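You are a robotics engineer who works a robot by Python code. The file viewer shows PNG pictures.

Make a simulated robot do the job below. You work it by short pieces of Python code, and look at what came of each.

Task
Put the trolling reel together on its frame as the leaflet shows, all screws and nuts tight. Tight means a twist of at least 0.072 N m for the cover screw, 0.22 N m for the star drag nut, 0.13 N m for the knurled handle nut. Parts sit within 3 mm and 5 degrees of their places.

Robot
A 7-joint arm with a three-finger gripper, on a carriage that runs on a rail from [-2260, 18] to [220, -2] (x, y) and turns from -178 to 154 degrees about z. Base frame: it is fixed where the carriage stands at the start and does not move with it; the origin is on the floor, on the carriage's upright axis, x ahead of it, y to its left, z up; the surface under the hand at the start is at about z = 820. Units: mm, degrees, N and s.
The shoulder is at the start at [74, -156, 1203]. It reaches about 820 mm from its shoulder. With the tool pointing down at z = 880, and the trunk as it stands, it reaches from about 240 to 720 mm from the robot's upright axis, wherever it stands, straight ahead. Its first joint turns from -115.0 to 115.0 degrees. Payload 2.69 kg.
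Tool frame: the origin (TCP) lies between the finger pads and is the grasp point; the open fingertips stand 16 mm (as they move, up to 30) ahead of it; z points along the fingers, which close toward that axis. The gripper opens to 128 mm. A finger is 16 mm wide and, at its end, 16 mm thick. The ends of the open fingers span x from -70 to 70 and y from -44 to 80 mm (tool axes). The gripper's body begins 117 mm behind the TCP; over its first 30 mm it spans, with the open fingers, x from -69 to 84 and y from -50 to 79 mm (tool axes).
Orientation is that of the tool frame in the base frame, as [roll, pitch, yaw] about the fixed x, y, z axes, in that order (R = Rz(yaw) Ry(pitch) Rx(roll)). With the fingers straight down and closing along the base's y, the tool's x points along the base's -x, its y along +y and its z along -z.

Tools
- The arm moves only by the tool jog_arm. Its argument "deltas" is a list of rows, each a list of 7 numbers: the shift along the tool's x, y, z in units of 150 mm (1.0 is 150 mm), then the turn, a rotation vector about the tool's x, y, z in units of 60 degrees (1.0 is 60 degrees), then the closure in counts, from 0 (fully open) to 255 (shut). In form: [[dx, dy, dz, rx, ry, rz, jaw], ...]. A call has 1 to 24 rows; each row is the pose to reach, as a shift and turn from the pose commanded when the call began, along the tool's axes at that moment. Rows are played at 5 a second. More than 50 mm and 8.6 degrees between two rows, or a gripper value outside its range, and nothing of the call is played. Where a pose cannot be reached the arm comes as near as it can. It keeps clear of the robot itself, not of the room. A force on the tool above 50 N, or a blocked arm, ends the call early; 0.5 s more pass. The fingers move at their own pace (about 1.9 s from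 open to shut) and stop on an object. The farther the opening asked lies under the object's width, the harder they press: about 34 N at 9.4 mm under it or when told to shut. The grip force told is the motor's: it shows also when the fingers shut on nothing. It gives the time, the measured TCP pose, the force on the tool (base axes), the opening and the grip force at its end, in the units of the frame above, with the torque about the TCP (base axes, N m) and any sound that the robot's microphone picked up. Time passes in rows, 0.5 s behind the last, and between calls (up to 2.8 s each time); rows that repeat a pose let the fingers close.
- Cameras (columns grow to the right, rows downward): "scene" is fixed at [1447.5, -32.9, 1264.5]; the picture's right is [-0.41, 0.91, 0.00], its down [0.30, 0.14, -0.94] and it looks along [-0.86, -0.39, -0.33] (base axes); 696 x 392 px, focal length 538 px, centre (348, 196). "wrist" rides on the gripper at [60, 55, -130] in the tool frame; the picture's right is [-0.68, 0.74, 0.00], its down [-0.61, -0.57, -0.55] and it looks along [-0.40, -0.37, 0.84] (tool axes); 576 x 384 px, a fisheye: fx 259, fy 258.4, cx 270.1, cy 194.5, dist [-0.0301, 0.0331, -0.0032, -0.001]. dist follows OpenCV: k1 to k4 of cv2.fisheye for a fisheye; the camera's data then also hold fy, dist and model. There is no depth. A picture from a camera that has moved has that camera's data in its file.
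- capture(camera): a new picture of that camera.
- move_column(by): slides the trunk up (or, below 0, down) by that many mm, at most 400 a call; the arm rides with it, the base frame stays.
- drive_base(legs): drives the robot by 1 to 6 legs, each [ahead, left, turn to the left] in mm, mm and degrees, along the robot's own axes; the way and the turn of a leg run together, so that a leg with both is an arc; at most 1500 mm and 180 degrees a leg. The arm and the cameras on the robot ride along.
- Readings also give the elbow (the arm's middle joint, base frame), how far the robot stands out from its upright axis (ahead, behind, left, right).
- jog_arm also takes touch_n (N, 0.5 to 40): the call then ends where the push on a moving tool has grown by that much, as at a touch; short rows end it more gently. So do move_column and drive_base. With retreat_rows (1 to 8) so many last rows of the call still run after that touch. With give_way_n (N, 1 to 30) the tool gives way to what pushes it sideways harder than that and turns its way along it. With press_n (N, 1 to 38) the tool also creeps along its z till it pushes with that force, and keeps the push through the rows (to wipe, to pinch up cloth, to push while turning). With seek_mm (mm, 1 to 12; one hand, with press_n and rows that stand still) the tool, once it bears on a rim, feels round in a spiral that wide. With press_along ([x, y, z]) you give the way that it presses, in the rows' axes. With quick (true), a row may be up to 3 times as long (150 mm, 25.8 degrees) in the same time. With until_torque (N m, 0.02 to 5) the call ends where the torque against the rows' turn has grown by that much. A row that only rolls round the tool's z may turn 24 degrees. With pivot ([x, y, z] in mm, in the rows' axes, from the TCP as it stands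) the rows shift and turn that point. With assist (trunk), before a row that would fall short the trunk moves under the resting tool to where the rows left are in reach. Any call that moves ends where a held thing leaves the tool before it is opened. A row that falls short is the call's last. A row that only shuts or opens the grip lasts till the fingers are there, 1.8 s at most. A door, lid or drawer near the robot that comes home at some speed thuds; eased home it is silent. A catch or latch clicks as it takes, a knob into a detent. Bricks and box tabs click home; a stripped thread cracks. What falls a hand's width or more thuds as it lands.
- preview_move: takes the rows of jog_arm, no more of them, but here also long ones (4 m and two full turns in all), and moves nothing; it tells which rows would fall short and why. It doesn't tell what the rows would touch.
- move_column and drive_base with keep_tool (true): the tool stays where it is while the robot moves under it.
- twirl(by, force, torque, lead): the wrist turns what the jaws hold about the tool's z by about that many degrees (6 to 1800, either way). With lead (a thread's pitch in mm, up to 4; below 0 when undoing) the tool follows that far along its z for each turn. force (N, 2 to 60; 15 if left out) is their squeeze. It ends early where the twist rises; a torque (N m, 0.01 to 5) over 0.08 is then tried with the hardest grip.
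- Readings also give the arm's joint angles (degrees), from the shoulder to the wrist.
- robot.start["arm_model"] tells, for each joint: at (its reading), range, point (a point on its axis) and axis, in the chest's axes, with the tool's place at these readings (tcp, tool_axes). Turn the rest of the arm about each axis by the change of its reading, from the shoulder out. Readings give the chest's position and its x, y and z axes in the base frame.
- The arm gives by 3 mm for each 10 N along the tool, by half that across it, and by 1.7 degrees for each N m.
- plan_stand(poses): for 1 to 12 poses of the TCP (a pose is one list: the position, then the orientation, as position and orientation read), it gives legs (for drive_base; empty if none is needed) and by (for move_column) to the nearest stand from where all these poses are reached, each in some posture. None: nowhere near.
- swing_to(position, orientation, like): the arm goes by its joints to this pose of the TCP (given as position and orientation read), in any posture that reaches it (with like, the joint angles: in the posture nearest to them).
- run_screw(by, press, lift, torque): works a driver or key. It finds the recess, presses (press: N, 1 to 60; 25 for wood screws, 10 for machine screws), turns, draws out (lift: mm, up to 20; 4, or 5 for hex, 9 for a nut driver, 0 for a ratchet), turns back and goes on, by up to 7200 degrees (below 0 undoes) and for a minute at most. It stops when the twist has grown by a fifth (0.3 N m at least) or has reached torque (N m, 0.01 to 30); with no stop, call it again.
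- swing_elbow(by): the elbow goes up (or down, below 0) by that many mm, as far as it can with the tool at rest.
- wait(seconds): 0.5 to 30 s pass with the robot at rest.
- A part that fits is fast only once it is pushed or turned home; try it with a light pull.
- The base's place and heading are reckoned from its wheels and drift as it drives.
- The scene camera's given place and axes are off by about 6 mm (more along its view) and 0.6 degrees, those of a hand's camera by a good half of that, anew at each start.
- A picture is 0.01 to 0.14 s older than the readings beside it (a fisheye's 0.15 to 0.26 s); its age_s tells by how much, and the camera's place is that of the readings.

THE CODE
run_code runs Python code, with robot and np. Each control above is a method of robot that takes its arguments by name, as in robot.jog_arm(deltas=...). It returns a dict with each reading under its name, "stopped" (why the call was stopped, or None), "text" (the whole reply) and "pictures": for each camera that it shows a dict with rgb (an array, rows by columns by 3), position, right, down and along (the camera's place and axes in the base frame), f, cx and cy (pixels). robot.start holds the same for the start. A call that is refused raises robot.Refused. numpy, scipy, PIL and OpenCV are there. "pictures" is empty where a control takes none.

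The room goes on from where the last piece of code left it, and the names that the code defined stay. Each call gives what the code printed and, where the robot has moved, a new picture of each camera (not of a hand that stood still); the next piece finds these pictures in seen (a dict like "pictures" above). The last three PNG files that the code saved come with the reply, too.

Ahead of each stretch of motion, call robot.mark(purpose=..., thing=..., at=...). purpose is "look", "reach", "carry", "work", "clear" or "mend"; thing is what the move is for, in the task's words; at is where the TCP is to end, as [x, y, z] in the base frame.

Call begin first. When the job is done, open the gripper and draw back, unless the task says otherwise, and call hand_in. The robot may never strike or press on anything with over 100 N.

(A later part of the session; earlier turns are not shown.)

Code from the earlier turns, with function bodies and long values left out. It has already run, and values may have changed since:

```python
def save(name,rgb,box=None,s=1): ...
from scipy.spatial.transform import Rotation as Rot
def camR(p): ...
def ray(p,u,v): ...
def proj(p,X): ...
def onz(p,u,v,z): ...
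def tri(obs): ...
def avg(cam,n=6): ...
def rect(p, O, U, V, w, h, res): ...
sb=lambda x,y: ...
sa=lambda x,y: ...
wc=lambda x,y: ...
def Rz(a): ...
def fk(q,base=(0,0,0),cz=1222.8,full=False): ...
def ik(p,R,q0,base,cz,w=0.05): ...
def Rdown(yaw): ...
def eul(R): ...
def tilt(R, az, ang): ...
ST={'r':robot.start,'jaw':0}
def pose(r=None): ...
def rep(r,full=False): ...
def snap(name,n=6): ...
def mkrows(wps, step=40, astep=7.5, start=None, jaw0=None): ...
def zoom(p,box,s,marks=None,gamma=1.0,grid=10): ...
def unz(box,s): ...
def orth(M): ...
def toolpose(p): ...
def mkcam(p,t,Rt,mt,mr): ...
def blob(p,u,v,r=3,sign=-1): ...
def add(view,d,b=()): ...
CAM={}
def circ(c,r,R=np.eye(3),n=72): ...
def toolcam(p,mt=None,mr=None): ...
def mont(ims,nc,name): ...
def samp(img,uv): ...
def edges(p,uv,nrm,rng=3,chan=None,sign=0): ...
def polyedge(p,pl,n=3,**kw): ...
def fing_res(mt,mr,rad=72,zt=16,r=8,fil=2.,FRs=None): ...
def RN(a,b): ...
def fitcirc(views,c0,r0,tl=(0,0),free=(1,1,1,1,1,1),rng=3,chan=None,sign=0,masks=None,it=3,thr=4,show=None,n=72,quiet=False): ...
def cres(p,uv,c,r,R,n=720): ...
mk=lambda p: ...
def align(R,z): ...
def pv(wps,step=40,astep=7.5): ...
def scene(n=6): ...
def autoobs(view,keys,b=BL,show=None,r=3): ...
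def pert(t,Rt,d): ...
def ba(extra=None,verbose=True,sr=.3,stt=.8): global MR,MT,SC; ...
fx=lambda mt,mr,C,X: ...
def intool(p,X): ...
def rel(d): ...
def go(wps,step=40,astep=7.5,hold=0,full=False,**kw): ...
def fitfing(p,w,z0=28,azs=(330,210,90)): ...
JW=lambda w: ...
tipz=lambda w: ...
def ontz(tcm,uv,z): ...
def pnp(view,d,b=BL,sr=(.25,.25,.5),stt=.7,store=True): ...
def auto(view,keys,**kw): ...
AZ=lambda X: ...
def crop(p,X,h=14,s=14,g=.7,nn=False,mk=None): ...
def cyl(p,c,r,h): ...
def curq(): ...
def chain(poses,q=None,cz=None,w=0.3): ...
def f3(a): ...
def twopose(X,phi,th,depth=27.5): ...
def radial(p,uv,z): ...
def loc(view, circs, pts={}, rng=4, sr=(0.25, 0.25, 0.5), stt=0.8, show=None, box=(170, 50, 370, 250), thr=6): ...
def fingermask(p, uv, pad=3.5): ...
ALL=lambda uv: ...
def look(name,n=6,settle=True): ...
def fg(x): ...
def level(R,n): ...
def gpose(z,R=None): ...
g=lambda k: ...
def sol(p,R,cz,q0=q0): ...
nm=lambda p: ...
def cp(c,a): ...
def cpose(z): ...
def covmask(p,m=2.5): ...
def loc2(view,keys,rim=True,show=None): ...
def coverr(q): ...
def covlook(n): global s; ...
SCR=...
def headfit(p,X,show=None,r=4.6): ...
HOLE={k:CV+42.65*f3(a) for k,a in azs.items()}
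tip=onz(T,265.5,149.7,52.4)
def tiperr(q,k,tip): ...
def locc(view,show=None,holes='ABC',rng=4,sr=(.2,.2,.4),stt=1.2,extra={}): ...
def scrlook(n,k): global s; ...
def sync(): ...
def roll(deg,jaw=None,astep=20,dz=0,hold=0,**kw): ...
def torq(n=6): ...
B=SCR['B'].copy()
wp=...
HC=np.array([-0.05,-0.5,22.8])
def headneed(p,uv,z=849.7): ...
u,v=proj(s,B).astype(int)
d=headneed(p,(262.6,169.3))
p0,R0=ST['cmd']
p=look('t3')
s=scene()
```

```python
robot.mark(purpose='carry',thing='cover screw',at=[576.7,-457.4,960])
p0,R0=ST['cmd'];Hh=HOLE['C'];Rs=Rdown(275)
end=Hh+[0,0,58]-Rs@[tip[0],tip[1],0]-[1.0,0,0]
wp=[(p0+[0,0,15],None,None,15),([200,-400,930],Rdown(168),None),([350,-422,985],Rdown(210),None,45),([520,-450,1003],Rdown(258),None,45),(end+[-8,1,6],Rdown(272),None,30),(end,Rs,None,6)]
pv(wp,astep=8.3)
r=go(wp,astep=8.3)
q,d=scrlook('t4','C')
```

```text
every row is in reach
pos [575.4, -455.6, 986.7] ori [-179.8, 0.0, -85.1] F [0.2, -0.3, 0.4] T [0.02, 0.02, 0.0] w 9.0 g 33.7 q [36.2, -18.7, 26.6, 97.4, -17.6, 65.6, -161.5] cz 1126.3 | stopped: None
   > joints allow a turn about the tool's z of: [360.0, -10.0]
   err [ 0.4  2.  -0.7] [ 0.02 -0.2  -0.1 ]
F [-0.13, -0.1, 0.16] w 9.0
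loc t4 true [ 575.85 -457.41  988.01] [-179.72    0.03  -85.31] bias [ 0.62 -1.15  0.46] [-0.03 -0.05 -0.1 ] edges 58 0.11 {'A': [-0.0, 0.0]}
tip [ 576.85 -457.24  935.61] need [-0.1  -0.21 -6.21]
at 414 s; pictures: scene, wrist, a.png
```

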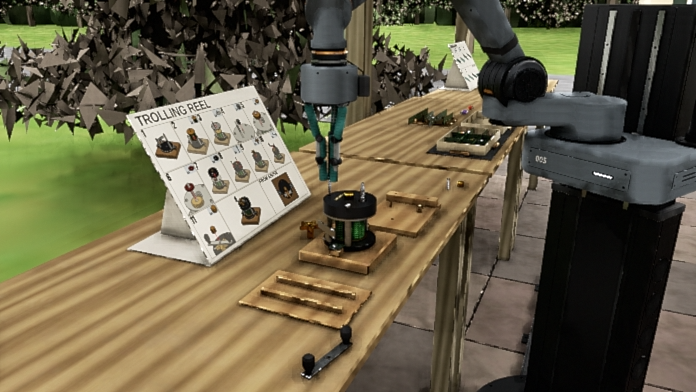

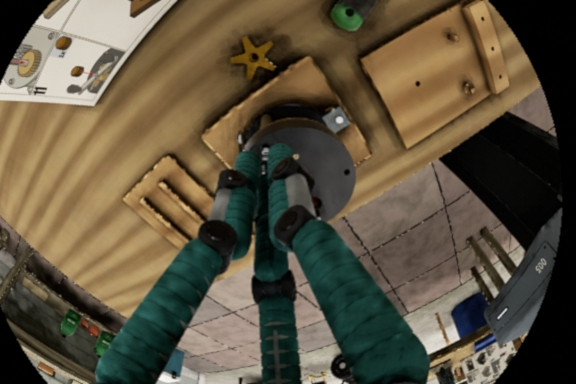

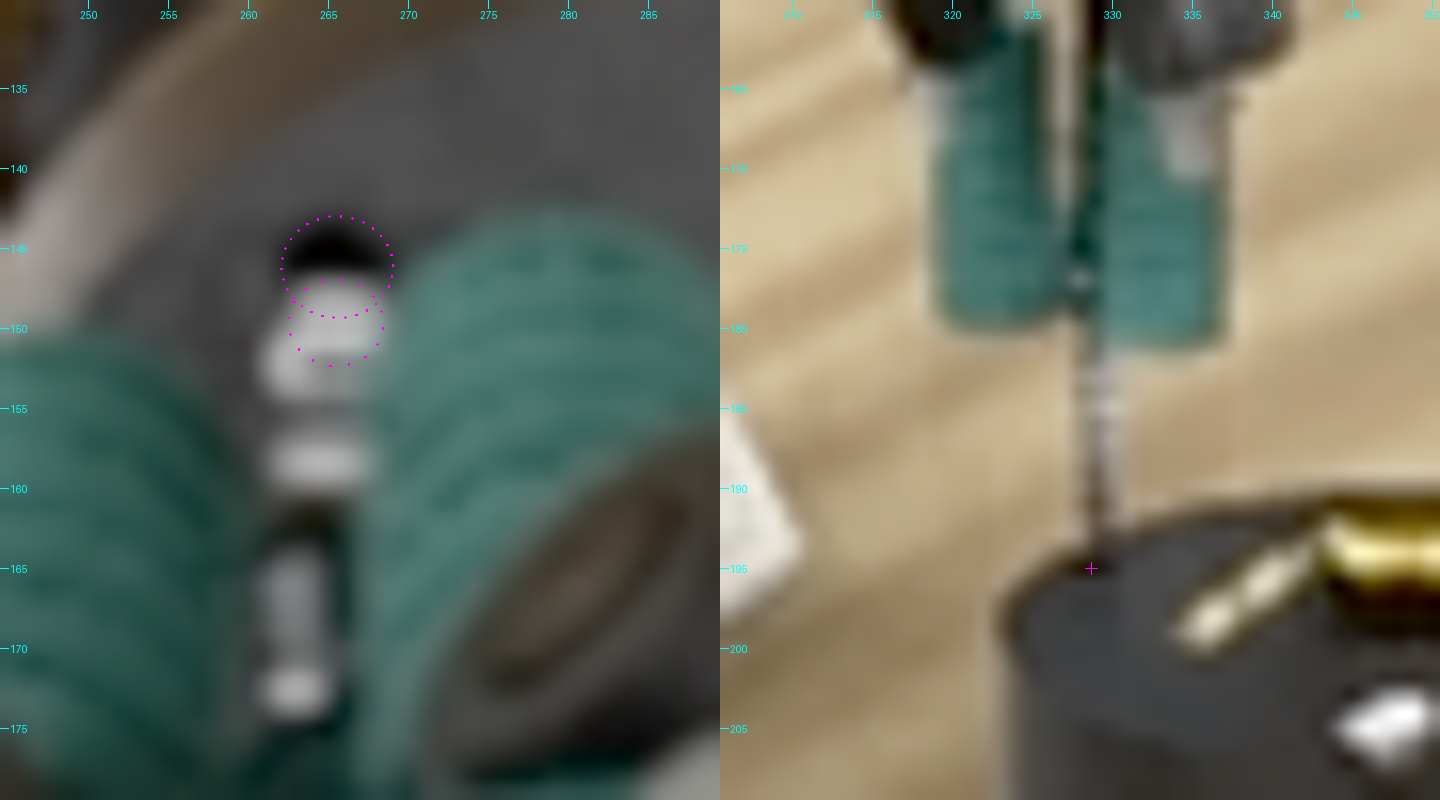

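```python
p0,R0=ST['cmd'];d=np.array([-.1,-.2,0])
r=go([(p0+d+[0,0,-4],None,None,2),(p0+d+[0,0,-9],None,None,1.25),(p0+d+[0,0,-24],None,None,3),(p0+d+[0,0,-30],None,None,1.5)],touch_n=2.5)
q,d=scrlook('t5','C')
```

```text
pos [575.0, -457.2, 960.7] ori [-179.8, 0.1, -85.2] F [0.0, 0.5, 0.0] T [0.02, -0.02, 0.02] w 9.0 g 33.1 q [36.4, -19.0, 29.2, 100.0, -15.6, 59.3, -159.4] cz 1126.3 | stopped: stopped in row 15: the force on the tool changed by as much as was asked; the commanded pose now lies on the row's line, as far along as the tool got
   > joints allow a turn about the tool's z of: [350.0, -10.0]
   > stopped in row 15: the force on the tool changed by as much as was asked; the commanded pose now lies on the row's line, as far along as the tool got
   err [0.1 0.6 0. ] [ 0.12 -0.19 -0.2 ]
F [0.35, 0.3, -0.2] w 9.0
loc t5 true [ 576.3  -457.66  961.49] [-179.61    0.07  -85.32] bias [ 0.59 -0.26  0.54] [ 0.01 -0.04 -0.12] edges 48 0.12 {'A': [0.0, 0.0]}
tip [ 577.4  -457.46  909.1 ] need [-0.65  0.01 20.3 ]
at 418 s; pictures: scene, wrist, a.png
```

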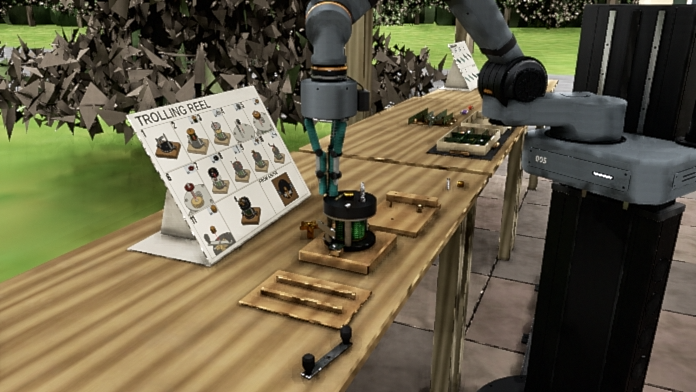

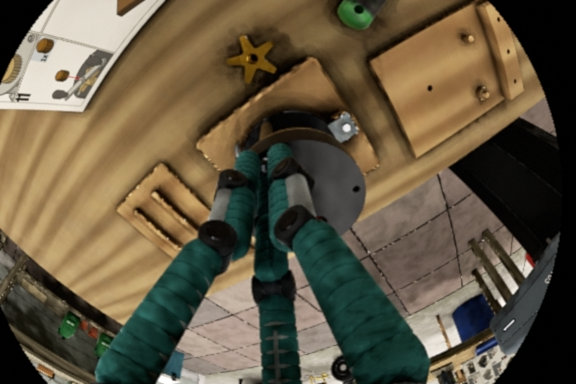

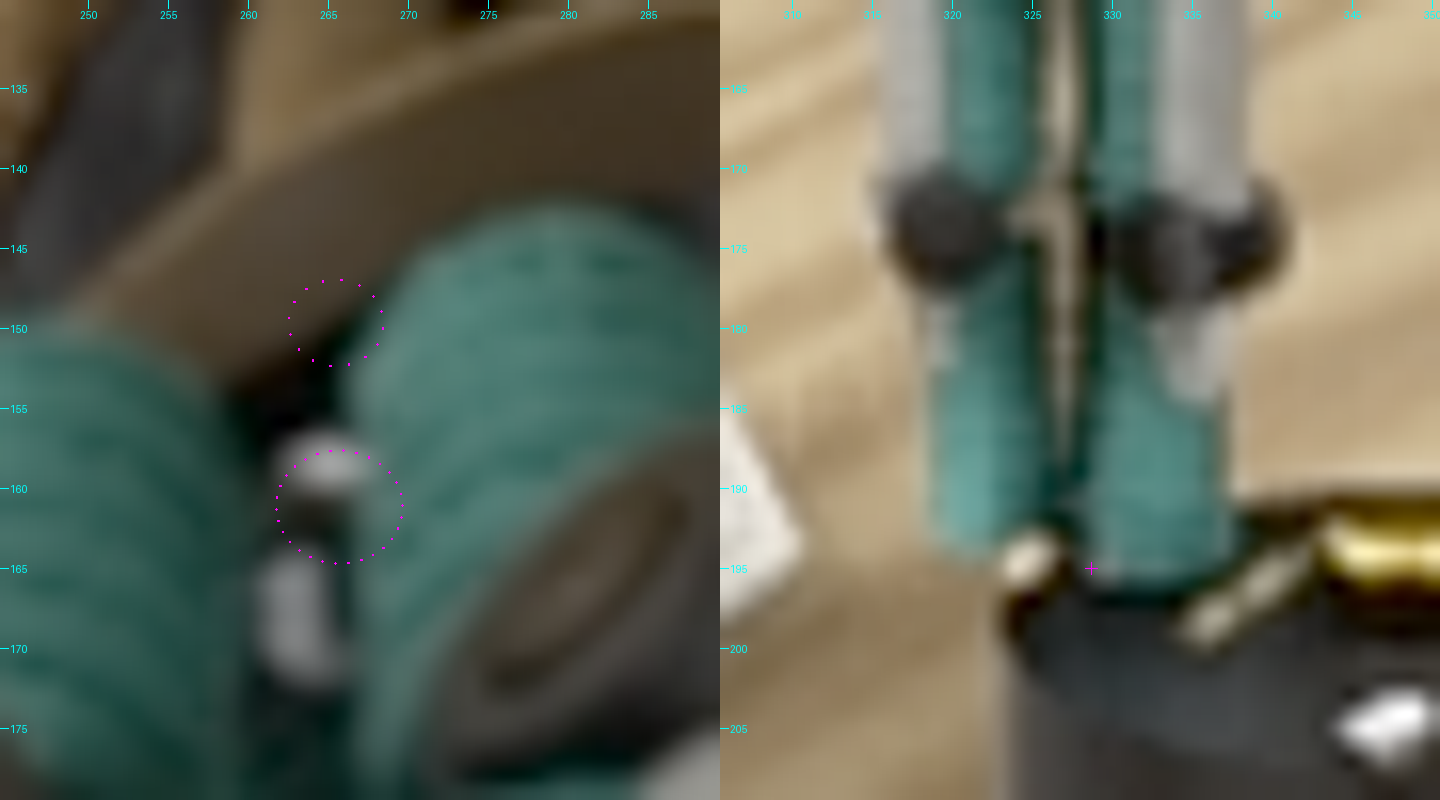

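```python
p0,R0=ST['cmd'];d=np.array([-.9,.2,0])
r=go([(p0+d,None,None,.35)],hold=4,press_n=3)
q,d=scrlook('t6','C')
```

```text
pos [576.4, -456.8, 958.2] ori [-179.9, -0.2, -84.6] F [4.5, 0.3, 2.2] T [-0.01, -0.08, 0.03] w 9.0 g 33.0 q [36.3, -19.2, 29.2, 100.4, -15.7, 58.6, -159.3] cz 1126.2 | stopped: None
   > mean force: [4.52, 0.06, 2.98]
   > joints allow a turn about the tool's z of: [350.0, -10.0]
   err [2.4 0.8 0.9] [-0.19 -0.12  0.4 ]
F [4.84, 0.62, 2.05] w 9.0
loc t6 true [ 577.13 -457.42  959.53] [-179.82   -0.22  -84.58] bias [ 0.45 -0.91  0.32] [-0.02 -0.04  0.04] edges 48 0.1 {'A': [-0.0, -0.0]}
tip [ 578.05 -457.49  907.13] need [-1.31  0.04 22.27]
at 420 s; pictures: scene, wrist, a.png
```

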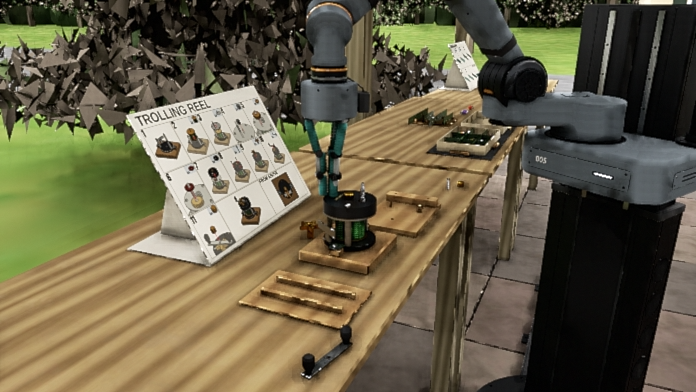

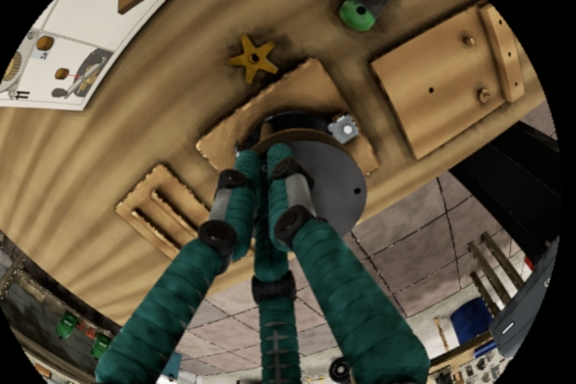

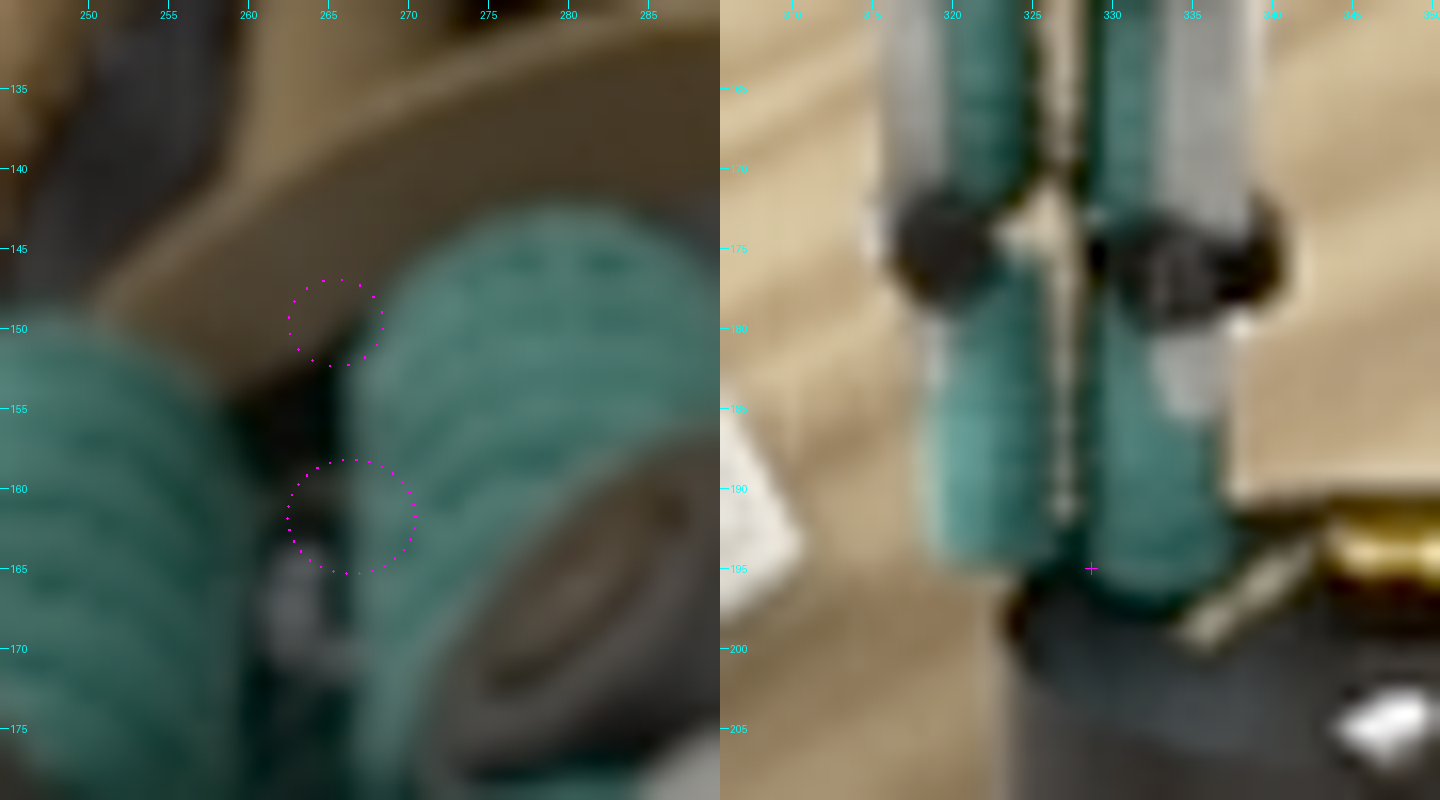

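```python
robot.mark(purpose='work',thing='cover screw',at=[577,-457.3,958.5])
p0,R0=ST['cmd']
def rollrows(deg,n,jaw): 
    p,R=ST['cmd'];return [(None,R@Rot.from_euler('z',deg*i/n,degrees=True).as_matrix(),jaw) for i in range(1,n+1)]
r=go([(p0+[1.0,0.1,0.3],None,255)])
r=go(rollrows(300,14,255),astep=24,until_torque=0.10)
q,d=scrlook('t7','C')
```

```text
pos [576.4, -456.8, 958.2] ori [-179.9, -0.2, -84.6] F [3.7, 1.7, 1.7] T [0.06, -0.05, -0.02] w 9.0 g 33.4 q [36.3, -19.2, 29.3, 100.2, -15.8, 58.8, -159.4] cz 1126.3 | stopped: None
   > joints allow a turn about the tool's z of: [350.0, -10.0]
   err [1.4 0.7 0.6] [-0.19 -0.12  0.4 ]
pos [575.2, -456.5, 957.4] ori [179.8, -0.1, -25.3] F [2.5, -1.1, 1.6] T [-0.04, -0.07, 0.0] w 9.0 g 33.9 q [-2.9, 35.7, 32.0, 95.5, -16.6, 61.3, 125.0] cz 1126.3 | stopped: None
   > joints allow a turn about the tool's z of: [50.0, -310.0]
   err [ 0.2  1.  -0.2] [-0.22 -0.01 -0.3 ]
F [3.45, -0.03, 0.05] w 9.0
loc t7 true [ 578.54 -457.54  959.27] [179.89  -0.3  -23.98] bias [ 2.27 -1.65  1.  ] [-0.02 -0.2   1.4 ] edges 35 0.22 {'B': [-0.0, 0.9]}
tip [ 579.01 -457.03  906.87] need [-2.27 -0.41 22.53]
at 424 s; pictures: scene, wrist, a.png
```

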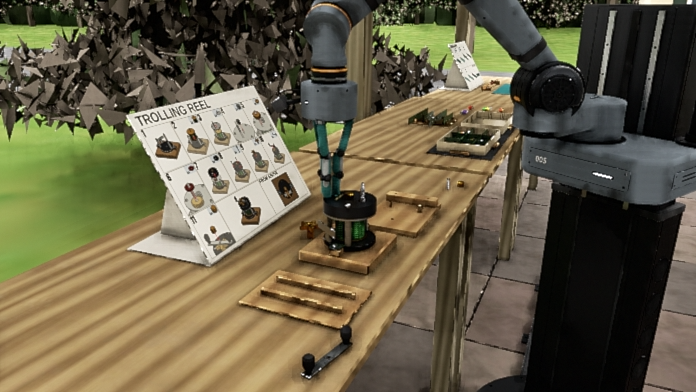

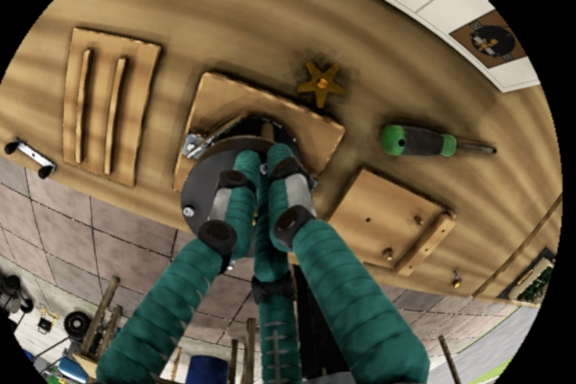

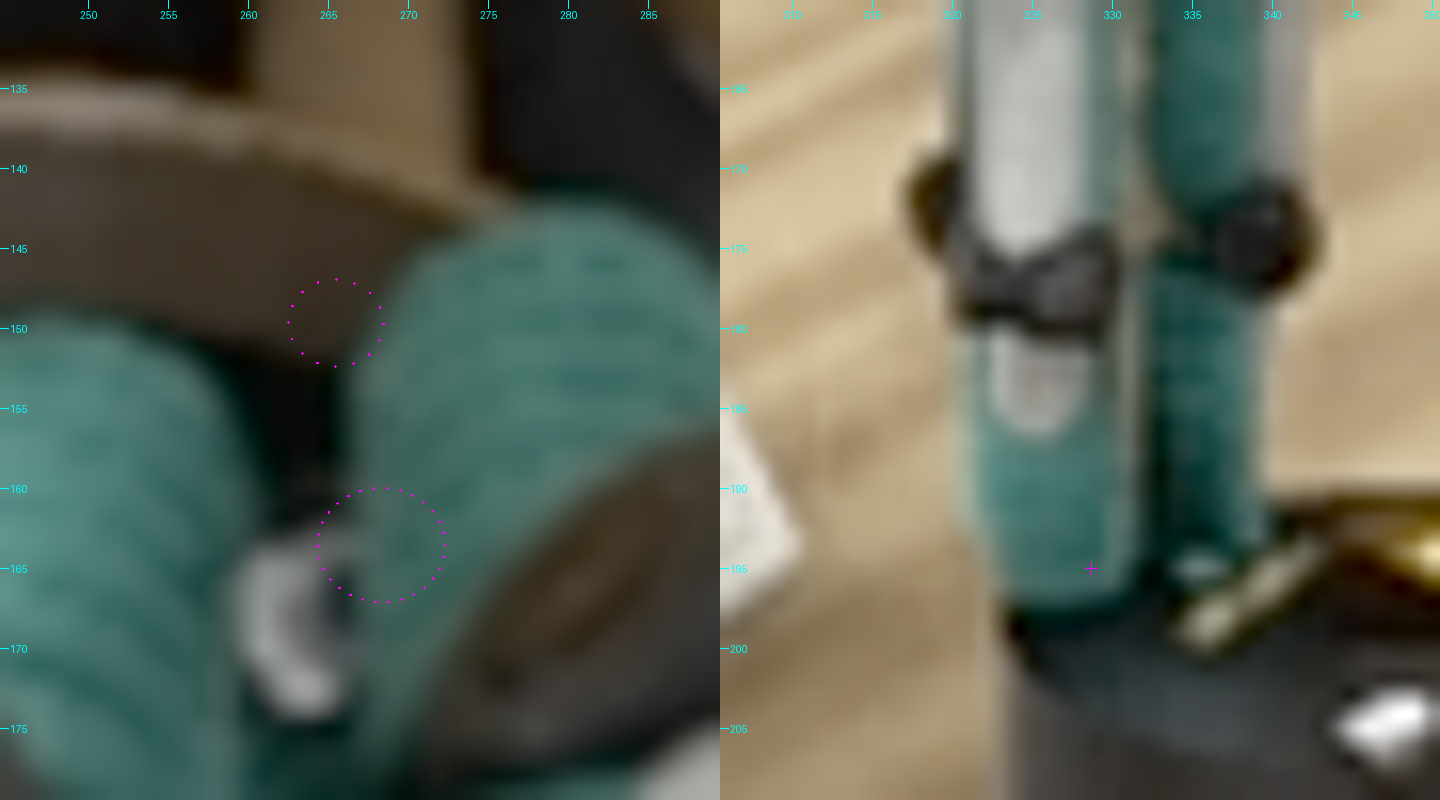

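```python
def stroke(back=300,fwd=300,wopen=15.5,shift=(0,0,0),tq=0.10,jaw=255,nclose=1):
    p0,R0=ST['cmd']
    r=go([(p0+np.array(shift,float),None,JW(wopen))]+rollrows(-back,int(np.ceil(back/23)),JW(wopen))+[(None,None,jaw)]*nclose,astep=24)
    r=go(rollrows(fwd,int(np.ceil(fwd/22)),jaw),astep=24,until_torque=tq)
    return r
def comp():
    F=np.array(ST['r']['wrist_force']);return np.array([np.clip(F[0]*.12,-.5,.5),np.clip(F[1]*.12,-.5,.5),0])
r=stroke(shift=(0.6,0,0))
if not r['stopped']: r=stroke(shift=comp())
def scrlook2(n,k,holes):
    global s
    p=look(n);print('F',ST['r']['mean force'],'w',ST['r']['gripper_width'])
    q=locc(n,holes=holes);d=tiperr(q,k,tip)
    a=zoom(q,(245,140,290,190),16,[proj(q,circ(HOLE[k],2.65,n=30))],.6,grid=5)
    s=scene();u,v=proj(s,HOLE[k]).astype(int)
    b=zoom(s,(u-22,v-35,u+23,v+15),16,[proj(s,HOLE[k])],.6,grid=5)
    mont([a,b],2,'a.png')
    return q,d
q,d=scrlook2('t8','C','A')
```

```text
pos [575.2, -456.5, 957.2] ori [180.0, -0.1, -84.6] F [2.0, -0.7, 1.0] T [0.01, -0.05, 0.0] w 9.0 g 30.1 q [36.0, -18.8, 29.4, 100.3, -15.8, 58.7, -159.4] cz 1126.3 | stopped: None
   > joints allow a turn about the tool's z of: [350.0, -10.0]
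   err [-0.4  1.  -0.4] [-0.1  -0.01  0.4 ]
pos [577.4, -457.1, 956.5] ori [-180.0, -0.2, -25.4] F [2.9, 0.7, -0.9] T [0.01, -0.03, 0.03] w 9.0 g 34.1 q [-3.0, 36.0, 32.2, 95.2, -16.3, 61.4, 124.6] cz 1126.2 | stopped: None
   > joints allow a turn about the tool's z of: [50.0, -310.0]
   err [ 1.8  0.4 -1.1] [-0.09 -0.18 -0.4 ]
pos [577.0, -457.9, 958.0] ori [-179.9, -0.2, -84.8] F [1.5, -0.9, 1.0] T [-0.04, -0.05, 0.0] w 9.0 g 32.2 q [35.8, -18.5, 29.3, 100.6, -15.6, 58.4, -159.3] cz 1126.3 | stopped: None
   > joints allow a turn about the tool's z of: [350.0, -10.0]
   err [ 1.1 -0.5  0.4] [-0.19 -0.12  0.2 ]
pos [576.3, -458.1, 957.5] ori [-179.9, 0.0, -24.8] F [-0.4, 0.4, -1.4] T [-0.02, -0.06, 0.02] w 8.5 g 34.1 q [-3.0, 36.0, 32.3, 94.9, -16.5, 61.8, 123.9] cz 1126.2 | stopped: None
   > joints allow a turn about the tool's z of: [50.0, -310.0]
   err [ 0.4 -0.7 -0.1] [ 0.09 -0.04  0.2 ]
F [-0.49, 0.57, -2.93] w 8.7
loc t8 true [ 577.8  -457.33  957.68] [-179.84   -0.08  -24.8 ] bias [ 0.62 -0.33  0.27] [-0.   -0.06 -0.03] edges 36 0.11 {}
tip [ 578.2  -456.52  905.28] need [-1.46 -0.92 24.12]
at 440 s; pictures: scene, wrist, a.png
```

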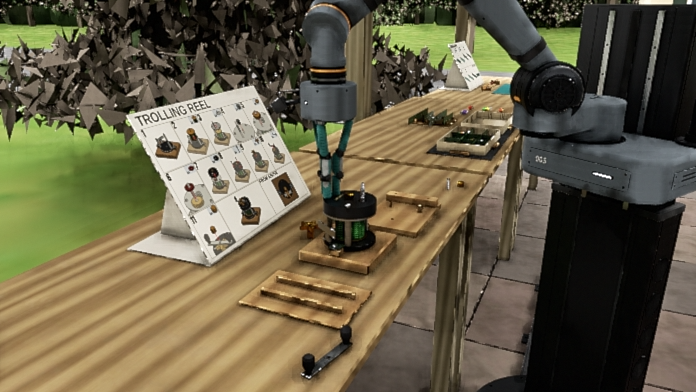

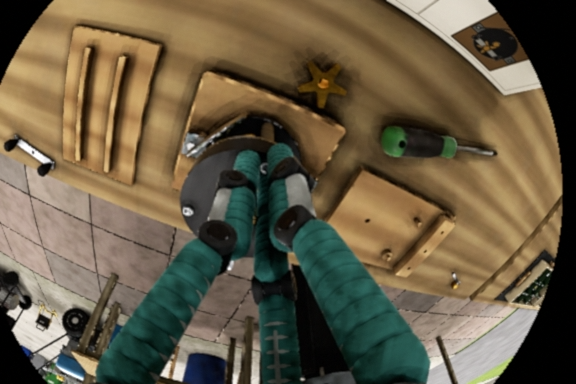

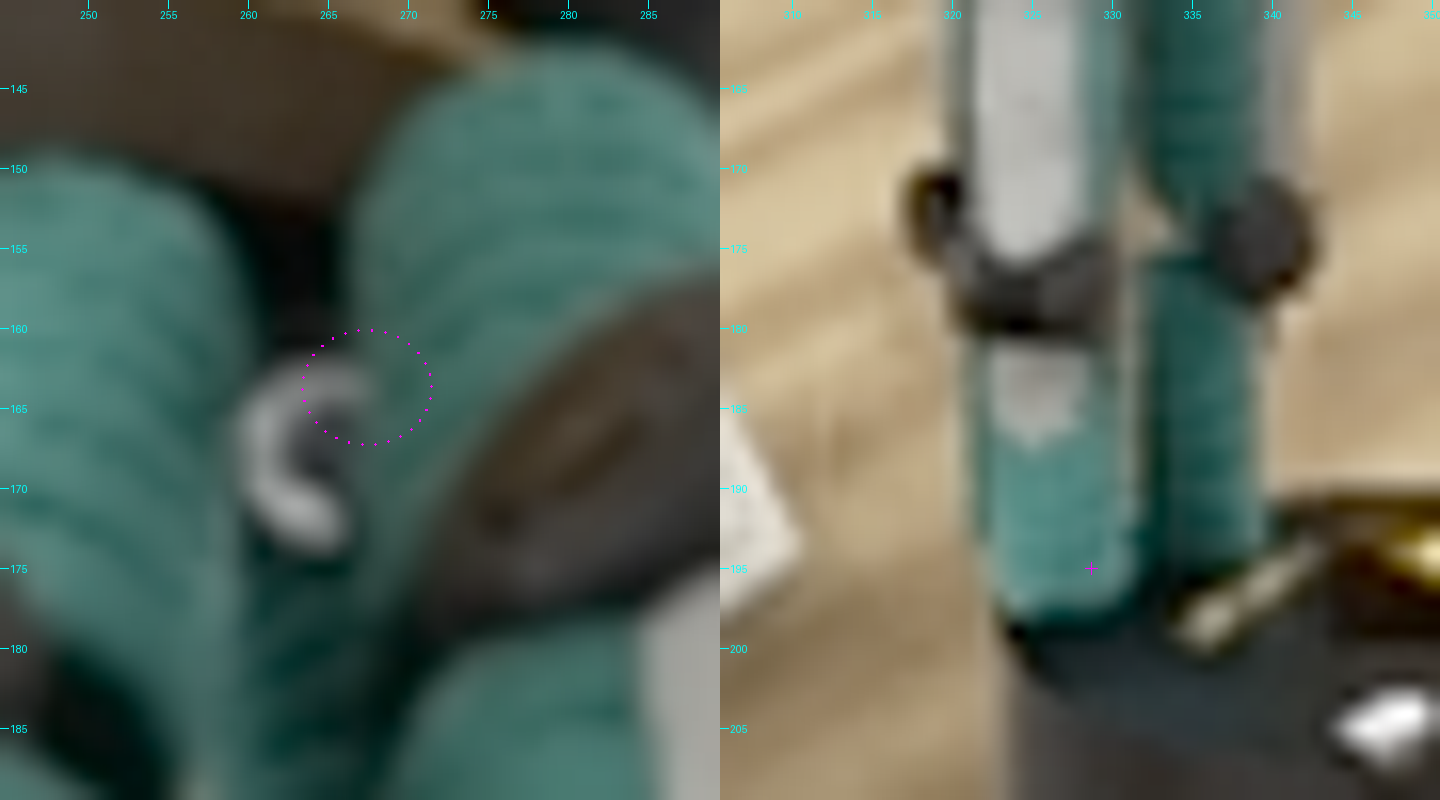

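```python
for i in range(4):
    r=stroke(shift=comp())
    if r['stopped']: break
q,d=scrlook2('t9','C','A')
```

```text
pos [576.1, -457.5, 958.8] ori [180.0, 0.0, -84.8] F [-0.6, -2.9, 0.5] T [-0.07, 0.05, -0.06] w 8.7 g 33.7 q [35.6, -18.3, 29.2, 100.3, -15.9, 58.8, -159.3] cz 1126.3 | stopped: None
   > joints allow a turn about the tool's z of: [350.0, -10.0]
   err [ 0.2 -0.2  1.2] [-0.  -0.   0.2]
pos [576.7, -457.8, 957.4] ori [179.9, 0.1, -24.9] F [-0.3, -0.7, 0.1] T [-0.04, 0.0, 0.04] w 8.3 g 33.6 q [-3.4, 36.3, 32.2, 94.9, -16.8, 61.9, 124.2] cz 1126.2 | stopped: None
   > joints allow a turn about the tool's z of: [50.0, -310.0]
   err [ 0.8 -0.5 -0.2] [-0.05  0.13  0.1 ]
pos [576.6, -457.7, 957.4] ori [-180.0, -0.1, -84.9] F [1.0, -1.4, 0.0] T [-0.08, 0.02, 0.01] w 8.3 g 33.8 q [35.5, -18.1, 29.2, 100.5, -15.8, 58.6, -159.3] cz 1126.3 | stopped: None
   > joints allow a turn about the tool's z of: [350.0, -10.0]
   err [ 0.8 -0.3 -0.2] [-0.1  -0.01  0.1 ]
pos [576.7, -456.9, 958.1] ori [-179.9, 0.0, 13.1] F [-0.1, 0.8, 0.3] T [-0.06, 0.03, -0.05] w 8.3 g 34.1 q [1.5, 29.8, 31.2, 97.0, -16.3, 60.7, 88.2] cz 1126.3 | stopped: stopped in row 13: the torque grew by the amount asked; the commanded pose is now the measured one
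   > joints allow a turn about the tool's z of: [90.0, -270.0]
   > stopped in row 13: the torque grew by the amount asked; the commanded pose is now the measured one
   err [0. 0. 0.] [0. 0. 0.]
F [-0.03, 0.07, 0.09] w 8.3
loc t9 true [ 578.03 -457.76  958.99] [-179.89   -0.02   13.09] bias [ 1.38 -1.17  0.9 ] [-0.02 -0.06 -0.05] edges 62 0.11 {}
tip [ 577.8  -456.93  906.59] need [-1.05 -0.51 22.81]
at 456 s; pictures: scene, wrist, a.png
```

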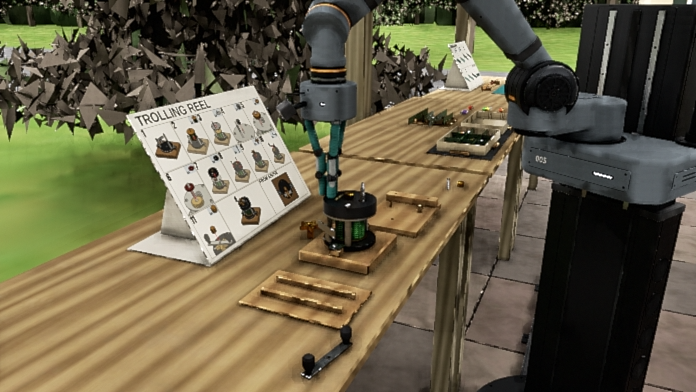

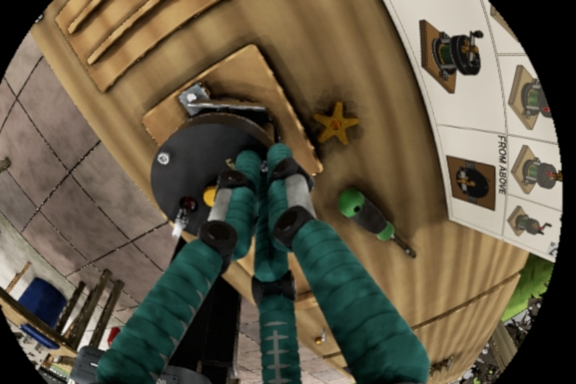

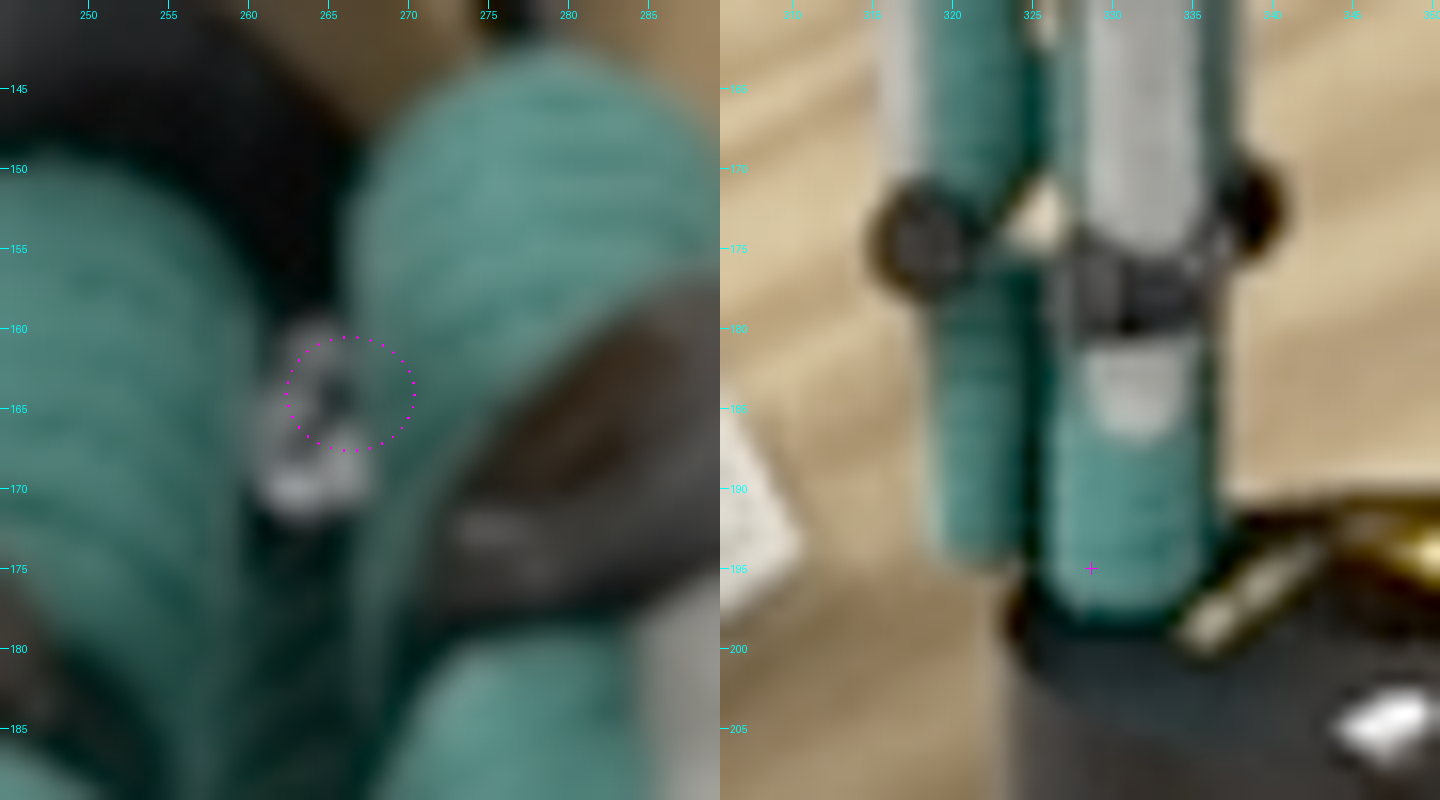

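```python
r=go(rollrows(24,10,255),until_torque=0.15)
torq(4)
```

```text
pos [576.7, -456.9, 958.0] ori [-179.9, 0.2, -11.1] F [-0.3, -0.1, 2.5] T [0.03, 0.0, -0.03] w 8.3 g 33.8 q [-1.5, 33.9, 32.1, 95.3, -16.6, 61.7, 110.9] cz 1126.3 | stopped: None
   > joints allow a turn about the tool's z of: [70.0, -300.0]
   err [ 0.   0.  -0.1] [ 0.04  0.15 -0.2 ]
T [ 0.01  0.01 -0.02] +- [0.02 0.01 0.01] F [0.27 0.16 2.5 ] [-0.03, -0.02, -0.04, 0.0]
at 462 s; pictures: scene, wrist
```

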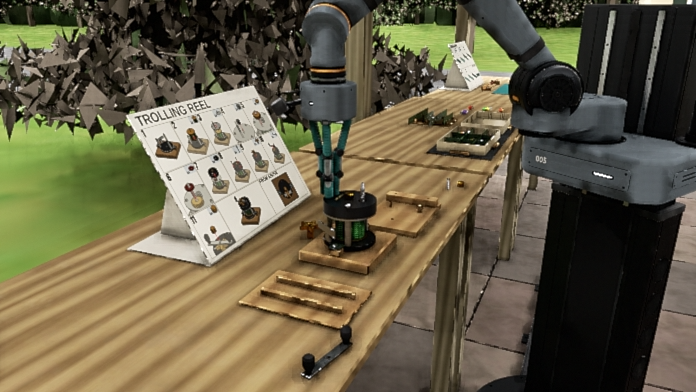

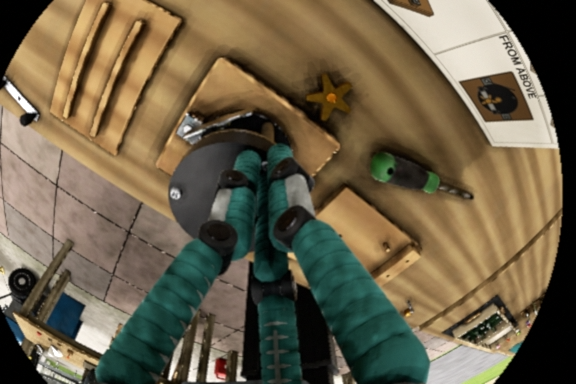

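```python
r=go(rollrows(48,16,255),until_torque=0.10)
print(r['text'].split('\n')[0])
p=look('t10');zoom(p,(245,145,290,185),16,[],.6,grid=5).save('a.png')
```

```text
pos [576.6, -456.8, 957.7] ori [-179.9, -0.1, -50.3] F [0.6, -0.3, 0.7] T [-0.01, -0.03, 0.0] w 8.3 g 33.7 q [-6.6, 40.7, 33.3, 93.2, -16.7, 62.5, 148.0] cz 1126.3 | stopped: stopped in row 14: the torque grew by the amount asked; the commanded pose is now the measured one
   > joints allow a turn about the tool's z of: [30.0, -340.0]
   > stopped in row 14: the torque grew by the amount asked; the commanded pose is now the measured one
   err [0. 0. 0.] [0. 0. 0.]
time_s: 466.2
at 467 s; pictures: scene, wrist, a.png
```

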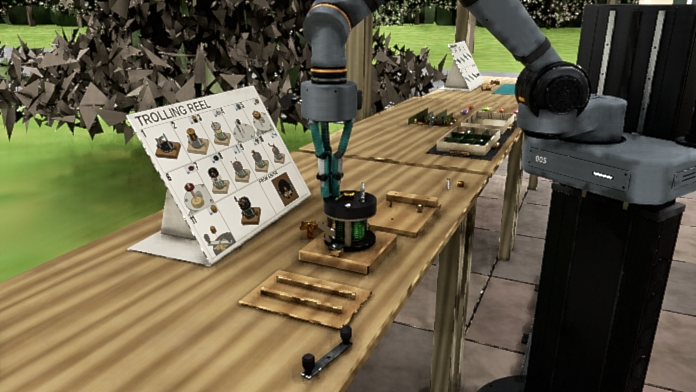

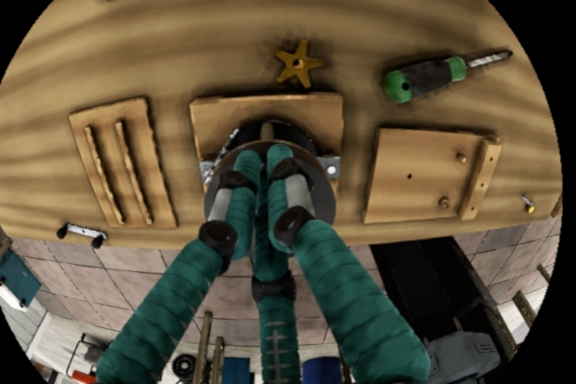

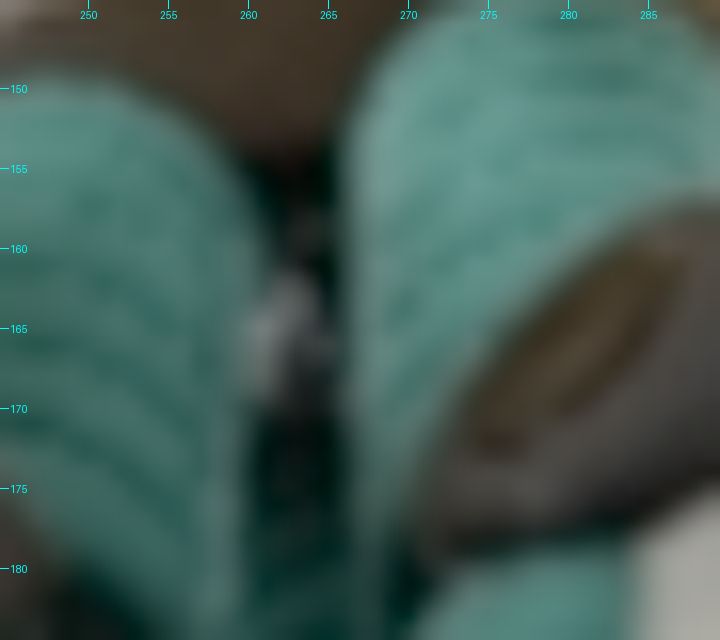

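```python
r=go(rollrows(12,12,255),until_torque=0.09)
```

```text
pos [576.6, -456.9, 957.7] ori [-179.7, -0.1, -55.8] F [0.0, -1.6, 1.7] T [0.06, -0.01, 0.0] w 8.3 g 33.8 q [-7.2, 41.5, 33.6, 92.7, -16.7, 62.9, 153.1] cz 1126.3 | stopped: stopped in row 7: the torque grew by the amount asked; the commanded pose is now the measured one
   > joints allow a turn about the tool's z of: [20.0, -340.0]
   > stopped in row 7: the torque grew by the amount asked; the commanded pose is now the measured one
   err [0. 0. 0.] [0. 0. 0.]
at 470 s; pictures: scene, wrist
```

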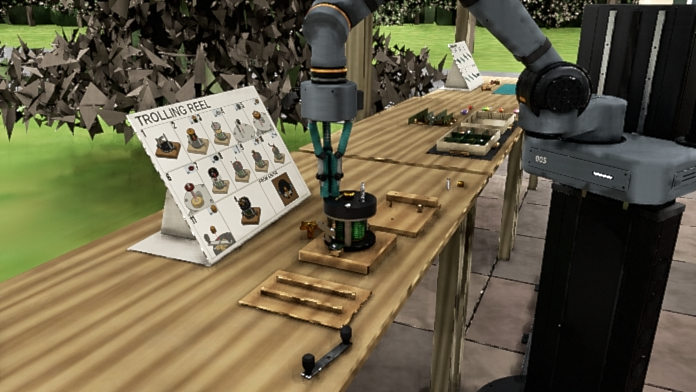

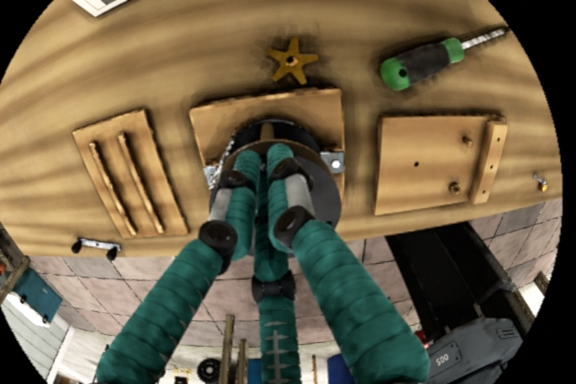

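```python
p0,R0=ST['cmd']
r=go([(p0+[0,0,0.6],None,JW(16))])
r=go(rollrows(-72,24,JW(16)),until_torque=0.03)
```

```text
pos [576.3, -457.2, 957.6] ori [-179.7, -0.1, -55.7] F [-0.6, 0.5, 0.4] T [0.01, 0.04, 0.02] w 16.2 g 0.3 q [-7.1, 41.5, 33.5, 92.6, -16.7, 63.1, 153.0] cz 1126.3 | stopped: None
   > joints allow a turn about the tool's z of: [20.0, -340.0]
   err [-0.3 -0.3 -0.7] [-0.   0.   0.1]
pos [576.6, -456.8, 958.0] ori [-179.9, -0.2, 16.6] F [1.2, -0.2, 0.3] T [-0.03, -0.01, -0.01] w 16.2 g 0.0 q [1.5, 29.9, 30.9, 97.3, -16.0, 60.5, 84.4] cz 1126.3 | stopped: None
   > joints allow a turn about the tool's z of: [90.0, -270.0]
   err [ 0.   0.1 -0.3] [0.07 0.14 0.4 ]
at 476 s; pictures: scene, wrist
```

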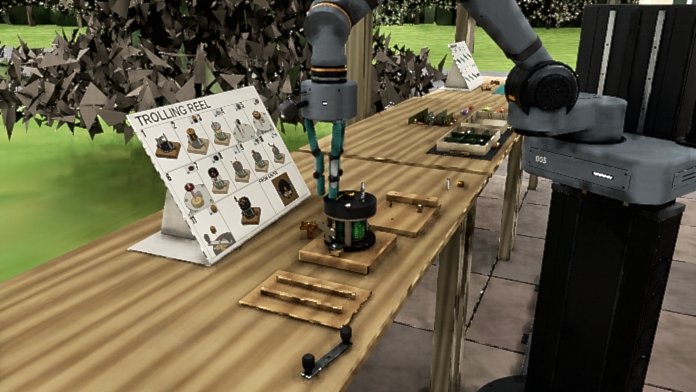

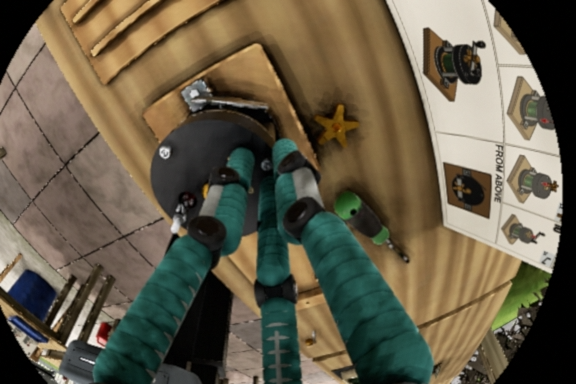

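```python
p0,R0=ST['cmd']
r=go([(p0+[0,0,-1.2],None,255)],hold=1)
T0=torq(6)
tq=float(np.clip(0.105-T0[2],0.06,0.15));print(tq)
r=go(rollrows(72,24,255),until_torque=tq)
```

```text
pos [576.1, -456.8, 957.2] ori [-179.9, -0.2, 16.6] F [-0.1, -0.8, -0.6] T [0.0, 0.01, -0.01] w 9.0 g 10.6 q [1.5, 30.0, 31.1, 97.3, -15.9, 60.3, 84.5] cz 1126.3 | stopped: None
   > joints allow a turn about the tool's z of: [90.0, -270.0]
   err [-0.5  0.1  0.1] [0.07 0.14 0.4 ]
T [-0.04 -0.02 -0.02] +- [0.01 0.01 0.01] F [-0.11 -0.9   0.02] [0.01, -0.03, -0.02, -0.04, 0.0, -0.04]
0.125
pos [575.9, -456.8, 956.7] ori [-179.6, -0.3, -54.7] F [-0.3, -1.3, 1.1] T [-0.01, -0.05, 0.02] w 8.4 g 34.2 q [-7.5, 42.1, 33.6, 92.8, -16.3, 62.7, 151.8] cz 1126.2 | stopped: stopped in row 24: the torque grew by the amount asked; the commanded pose is now the measured one
   > joints allow a turn about the tool's z of: [20.0, -340.0]
   > stopped in row 24: the torque grew by the amount asked; the commanded pose is now the measured one
   err [0. 0. 0.] [0. 0. 0.]
at 486 s; pictures: scene, wrist
```

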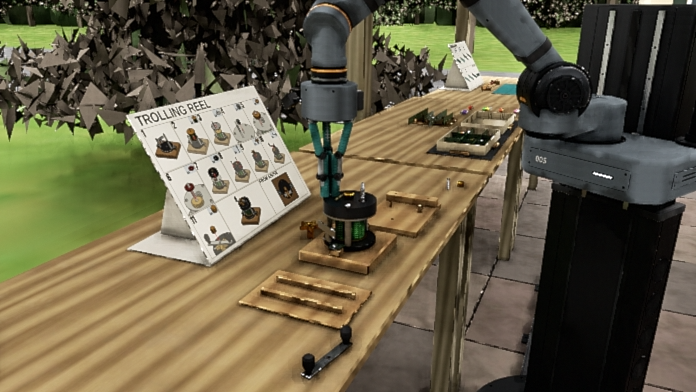

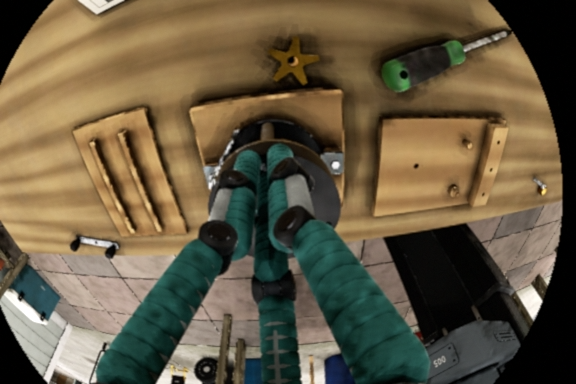

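```python
p0,R0=ST['cmd']
robot.mark(purpose='clear',thing='cover screw',at=[576,-457,1000])
r=go([(p0+[0,0,1.5],None,JW(16))],hold=0)
C=np.array([120.0,-337.6,849.7])
wp=[(p0+[0,0,22],Rdown(-50),JW(20),22),([555,-452,1003],Rdown(-36),JW(22),35),([420,-420,1008],Rdown(8),None,45),([250,-375,975],Rdown(62),None,45),(C+[8,-2,68],Rdown(98),None,45),(C+[0,0,45],Rdown(105),None,25)]
pv(wp,astep=8.3);print(len(mkrows(wp,40,8.3,start=ST['cmd'])))
```

```text
pos [576.7, -457.8, 958.8] ori [-179.5, -0.3, -54.7] F [-0.5, -0.5, -0.7] T [0.02, 0.01, -0.01] w 16.3 g 0.1 q [-7.4, 42.0, 33.6, 92.5, -16.4, 63.0, 151.7] cz 1126.3 | stopped: None
   > joints allow a turn about the tool's z of: [20.0, -340.0]
   err [ 0.8 -1.   0.6] [ 0.06 -0.08  0.  ]
every row is in reach
22
at 487 s; pictures: scene, wrist
```

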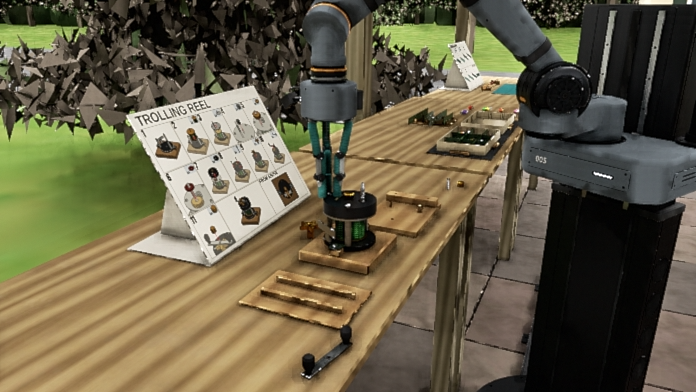

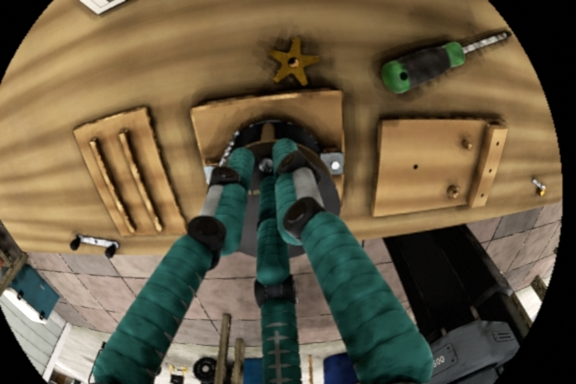

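```python
pv(wp+[(C+[0,0,22],None,None,25)],astep=8.3)
robot.mark(purpose='reach',thing='cover screw',at=[120,-337.6,895])
r=go(wp,astep=8.3)
p=look('u1')
zoom(p,(235,120,305,190),12,[proj(p,circ(C,4.6,n=30)),proj(p,C-[0,0,29.4])],.8).save('a.png')
```

```text
every row is in reach
pos [120.5, -336.8, 894.7] ori [-179.8, -0.2, 105.1] F [-0.1, -0.8, -0.1] T [-0.03, 0.02, -0.01] w 22.2 g 0.0 q [38.4, 72.1, 21.4, 137.1, -7.1, 24.8, -72.2] cz 1126.1 | stopped: None
   > joints allow a turn about the tool's z of: [250.0, -110.0]
   err [0.5 0.8 0. ] [0.14 0.25 0.1 ]
at 493 s; pictures: scene, wrist, a.png
```

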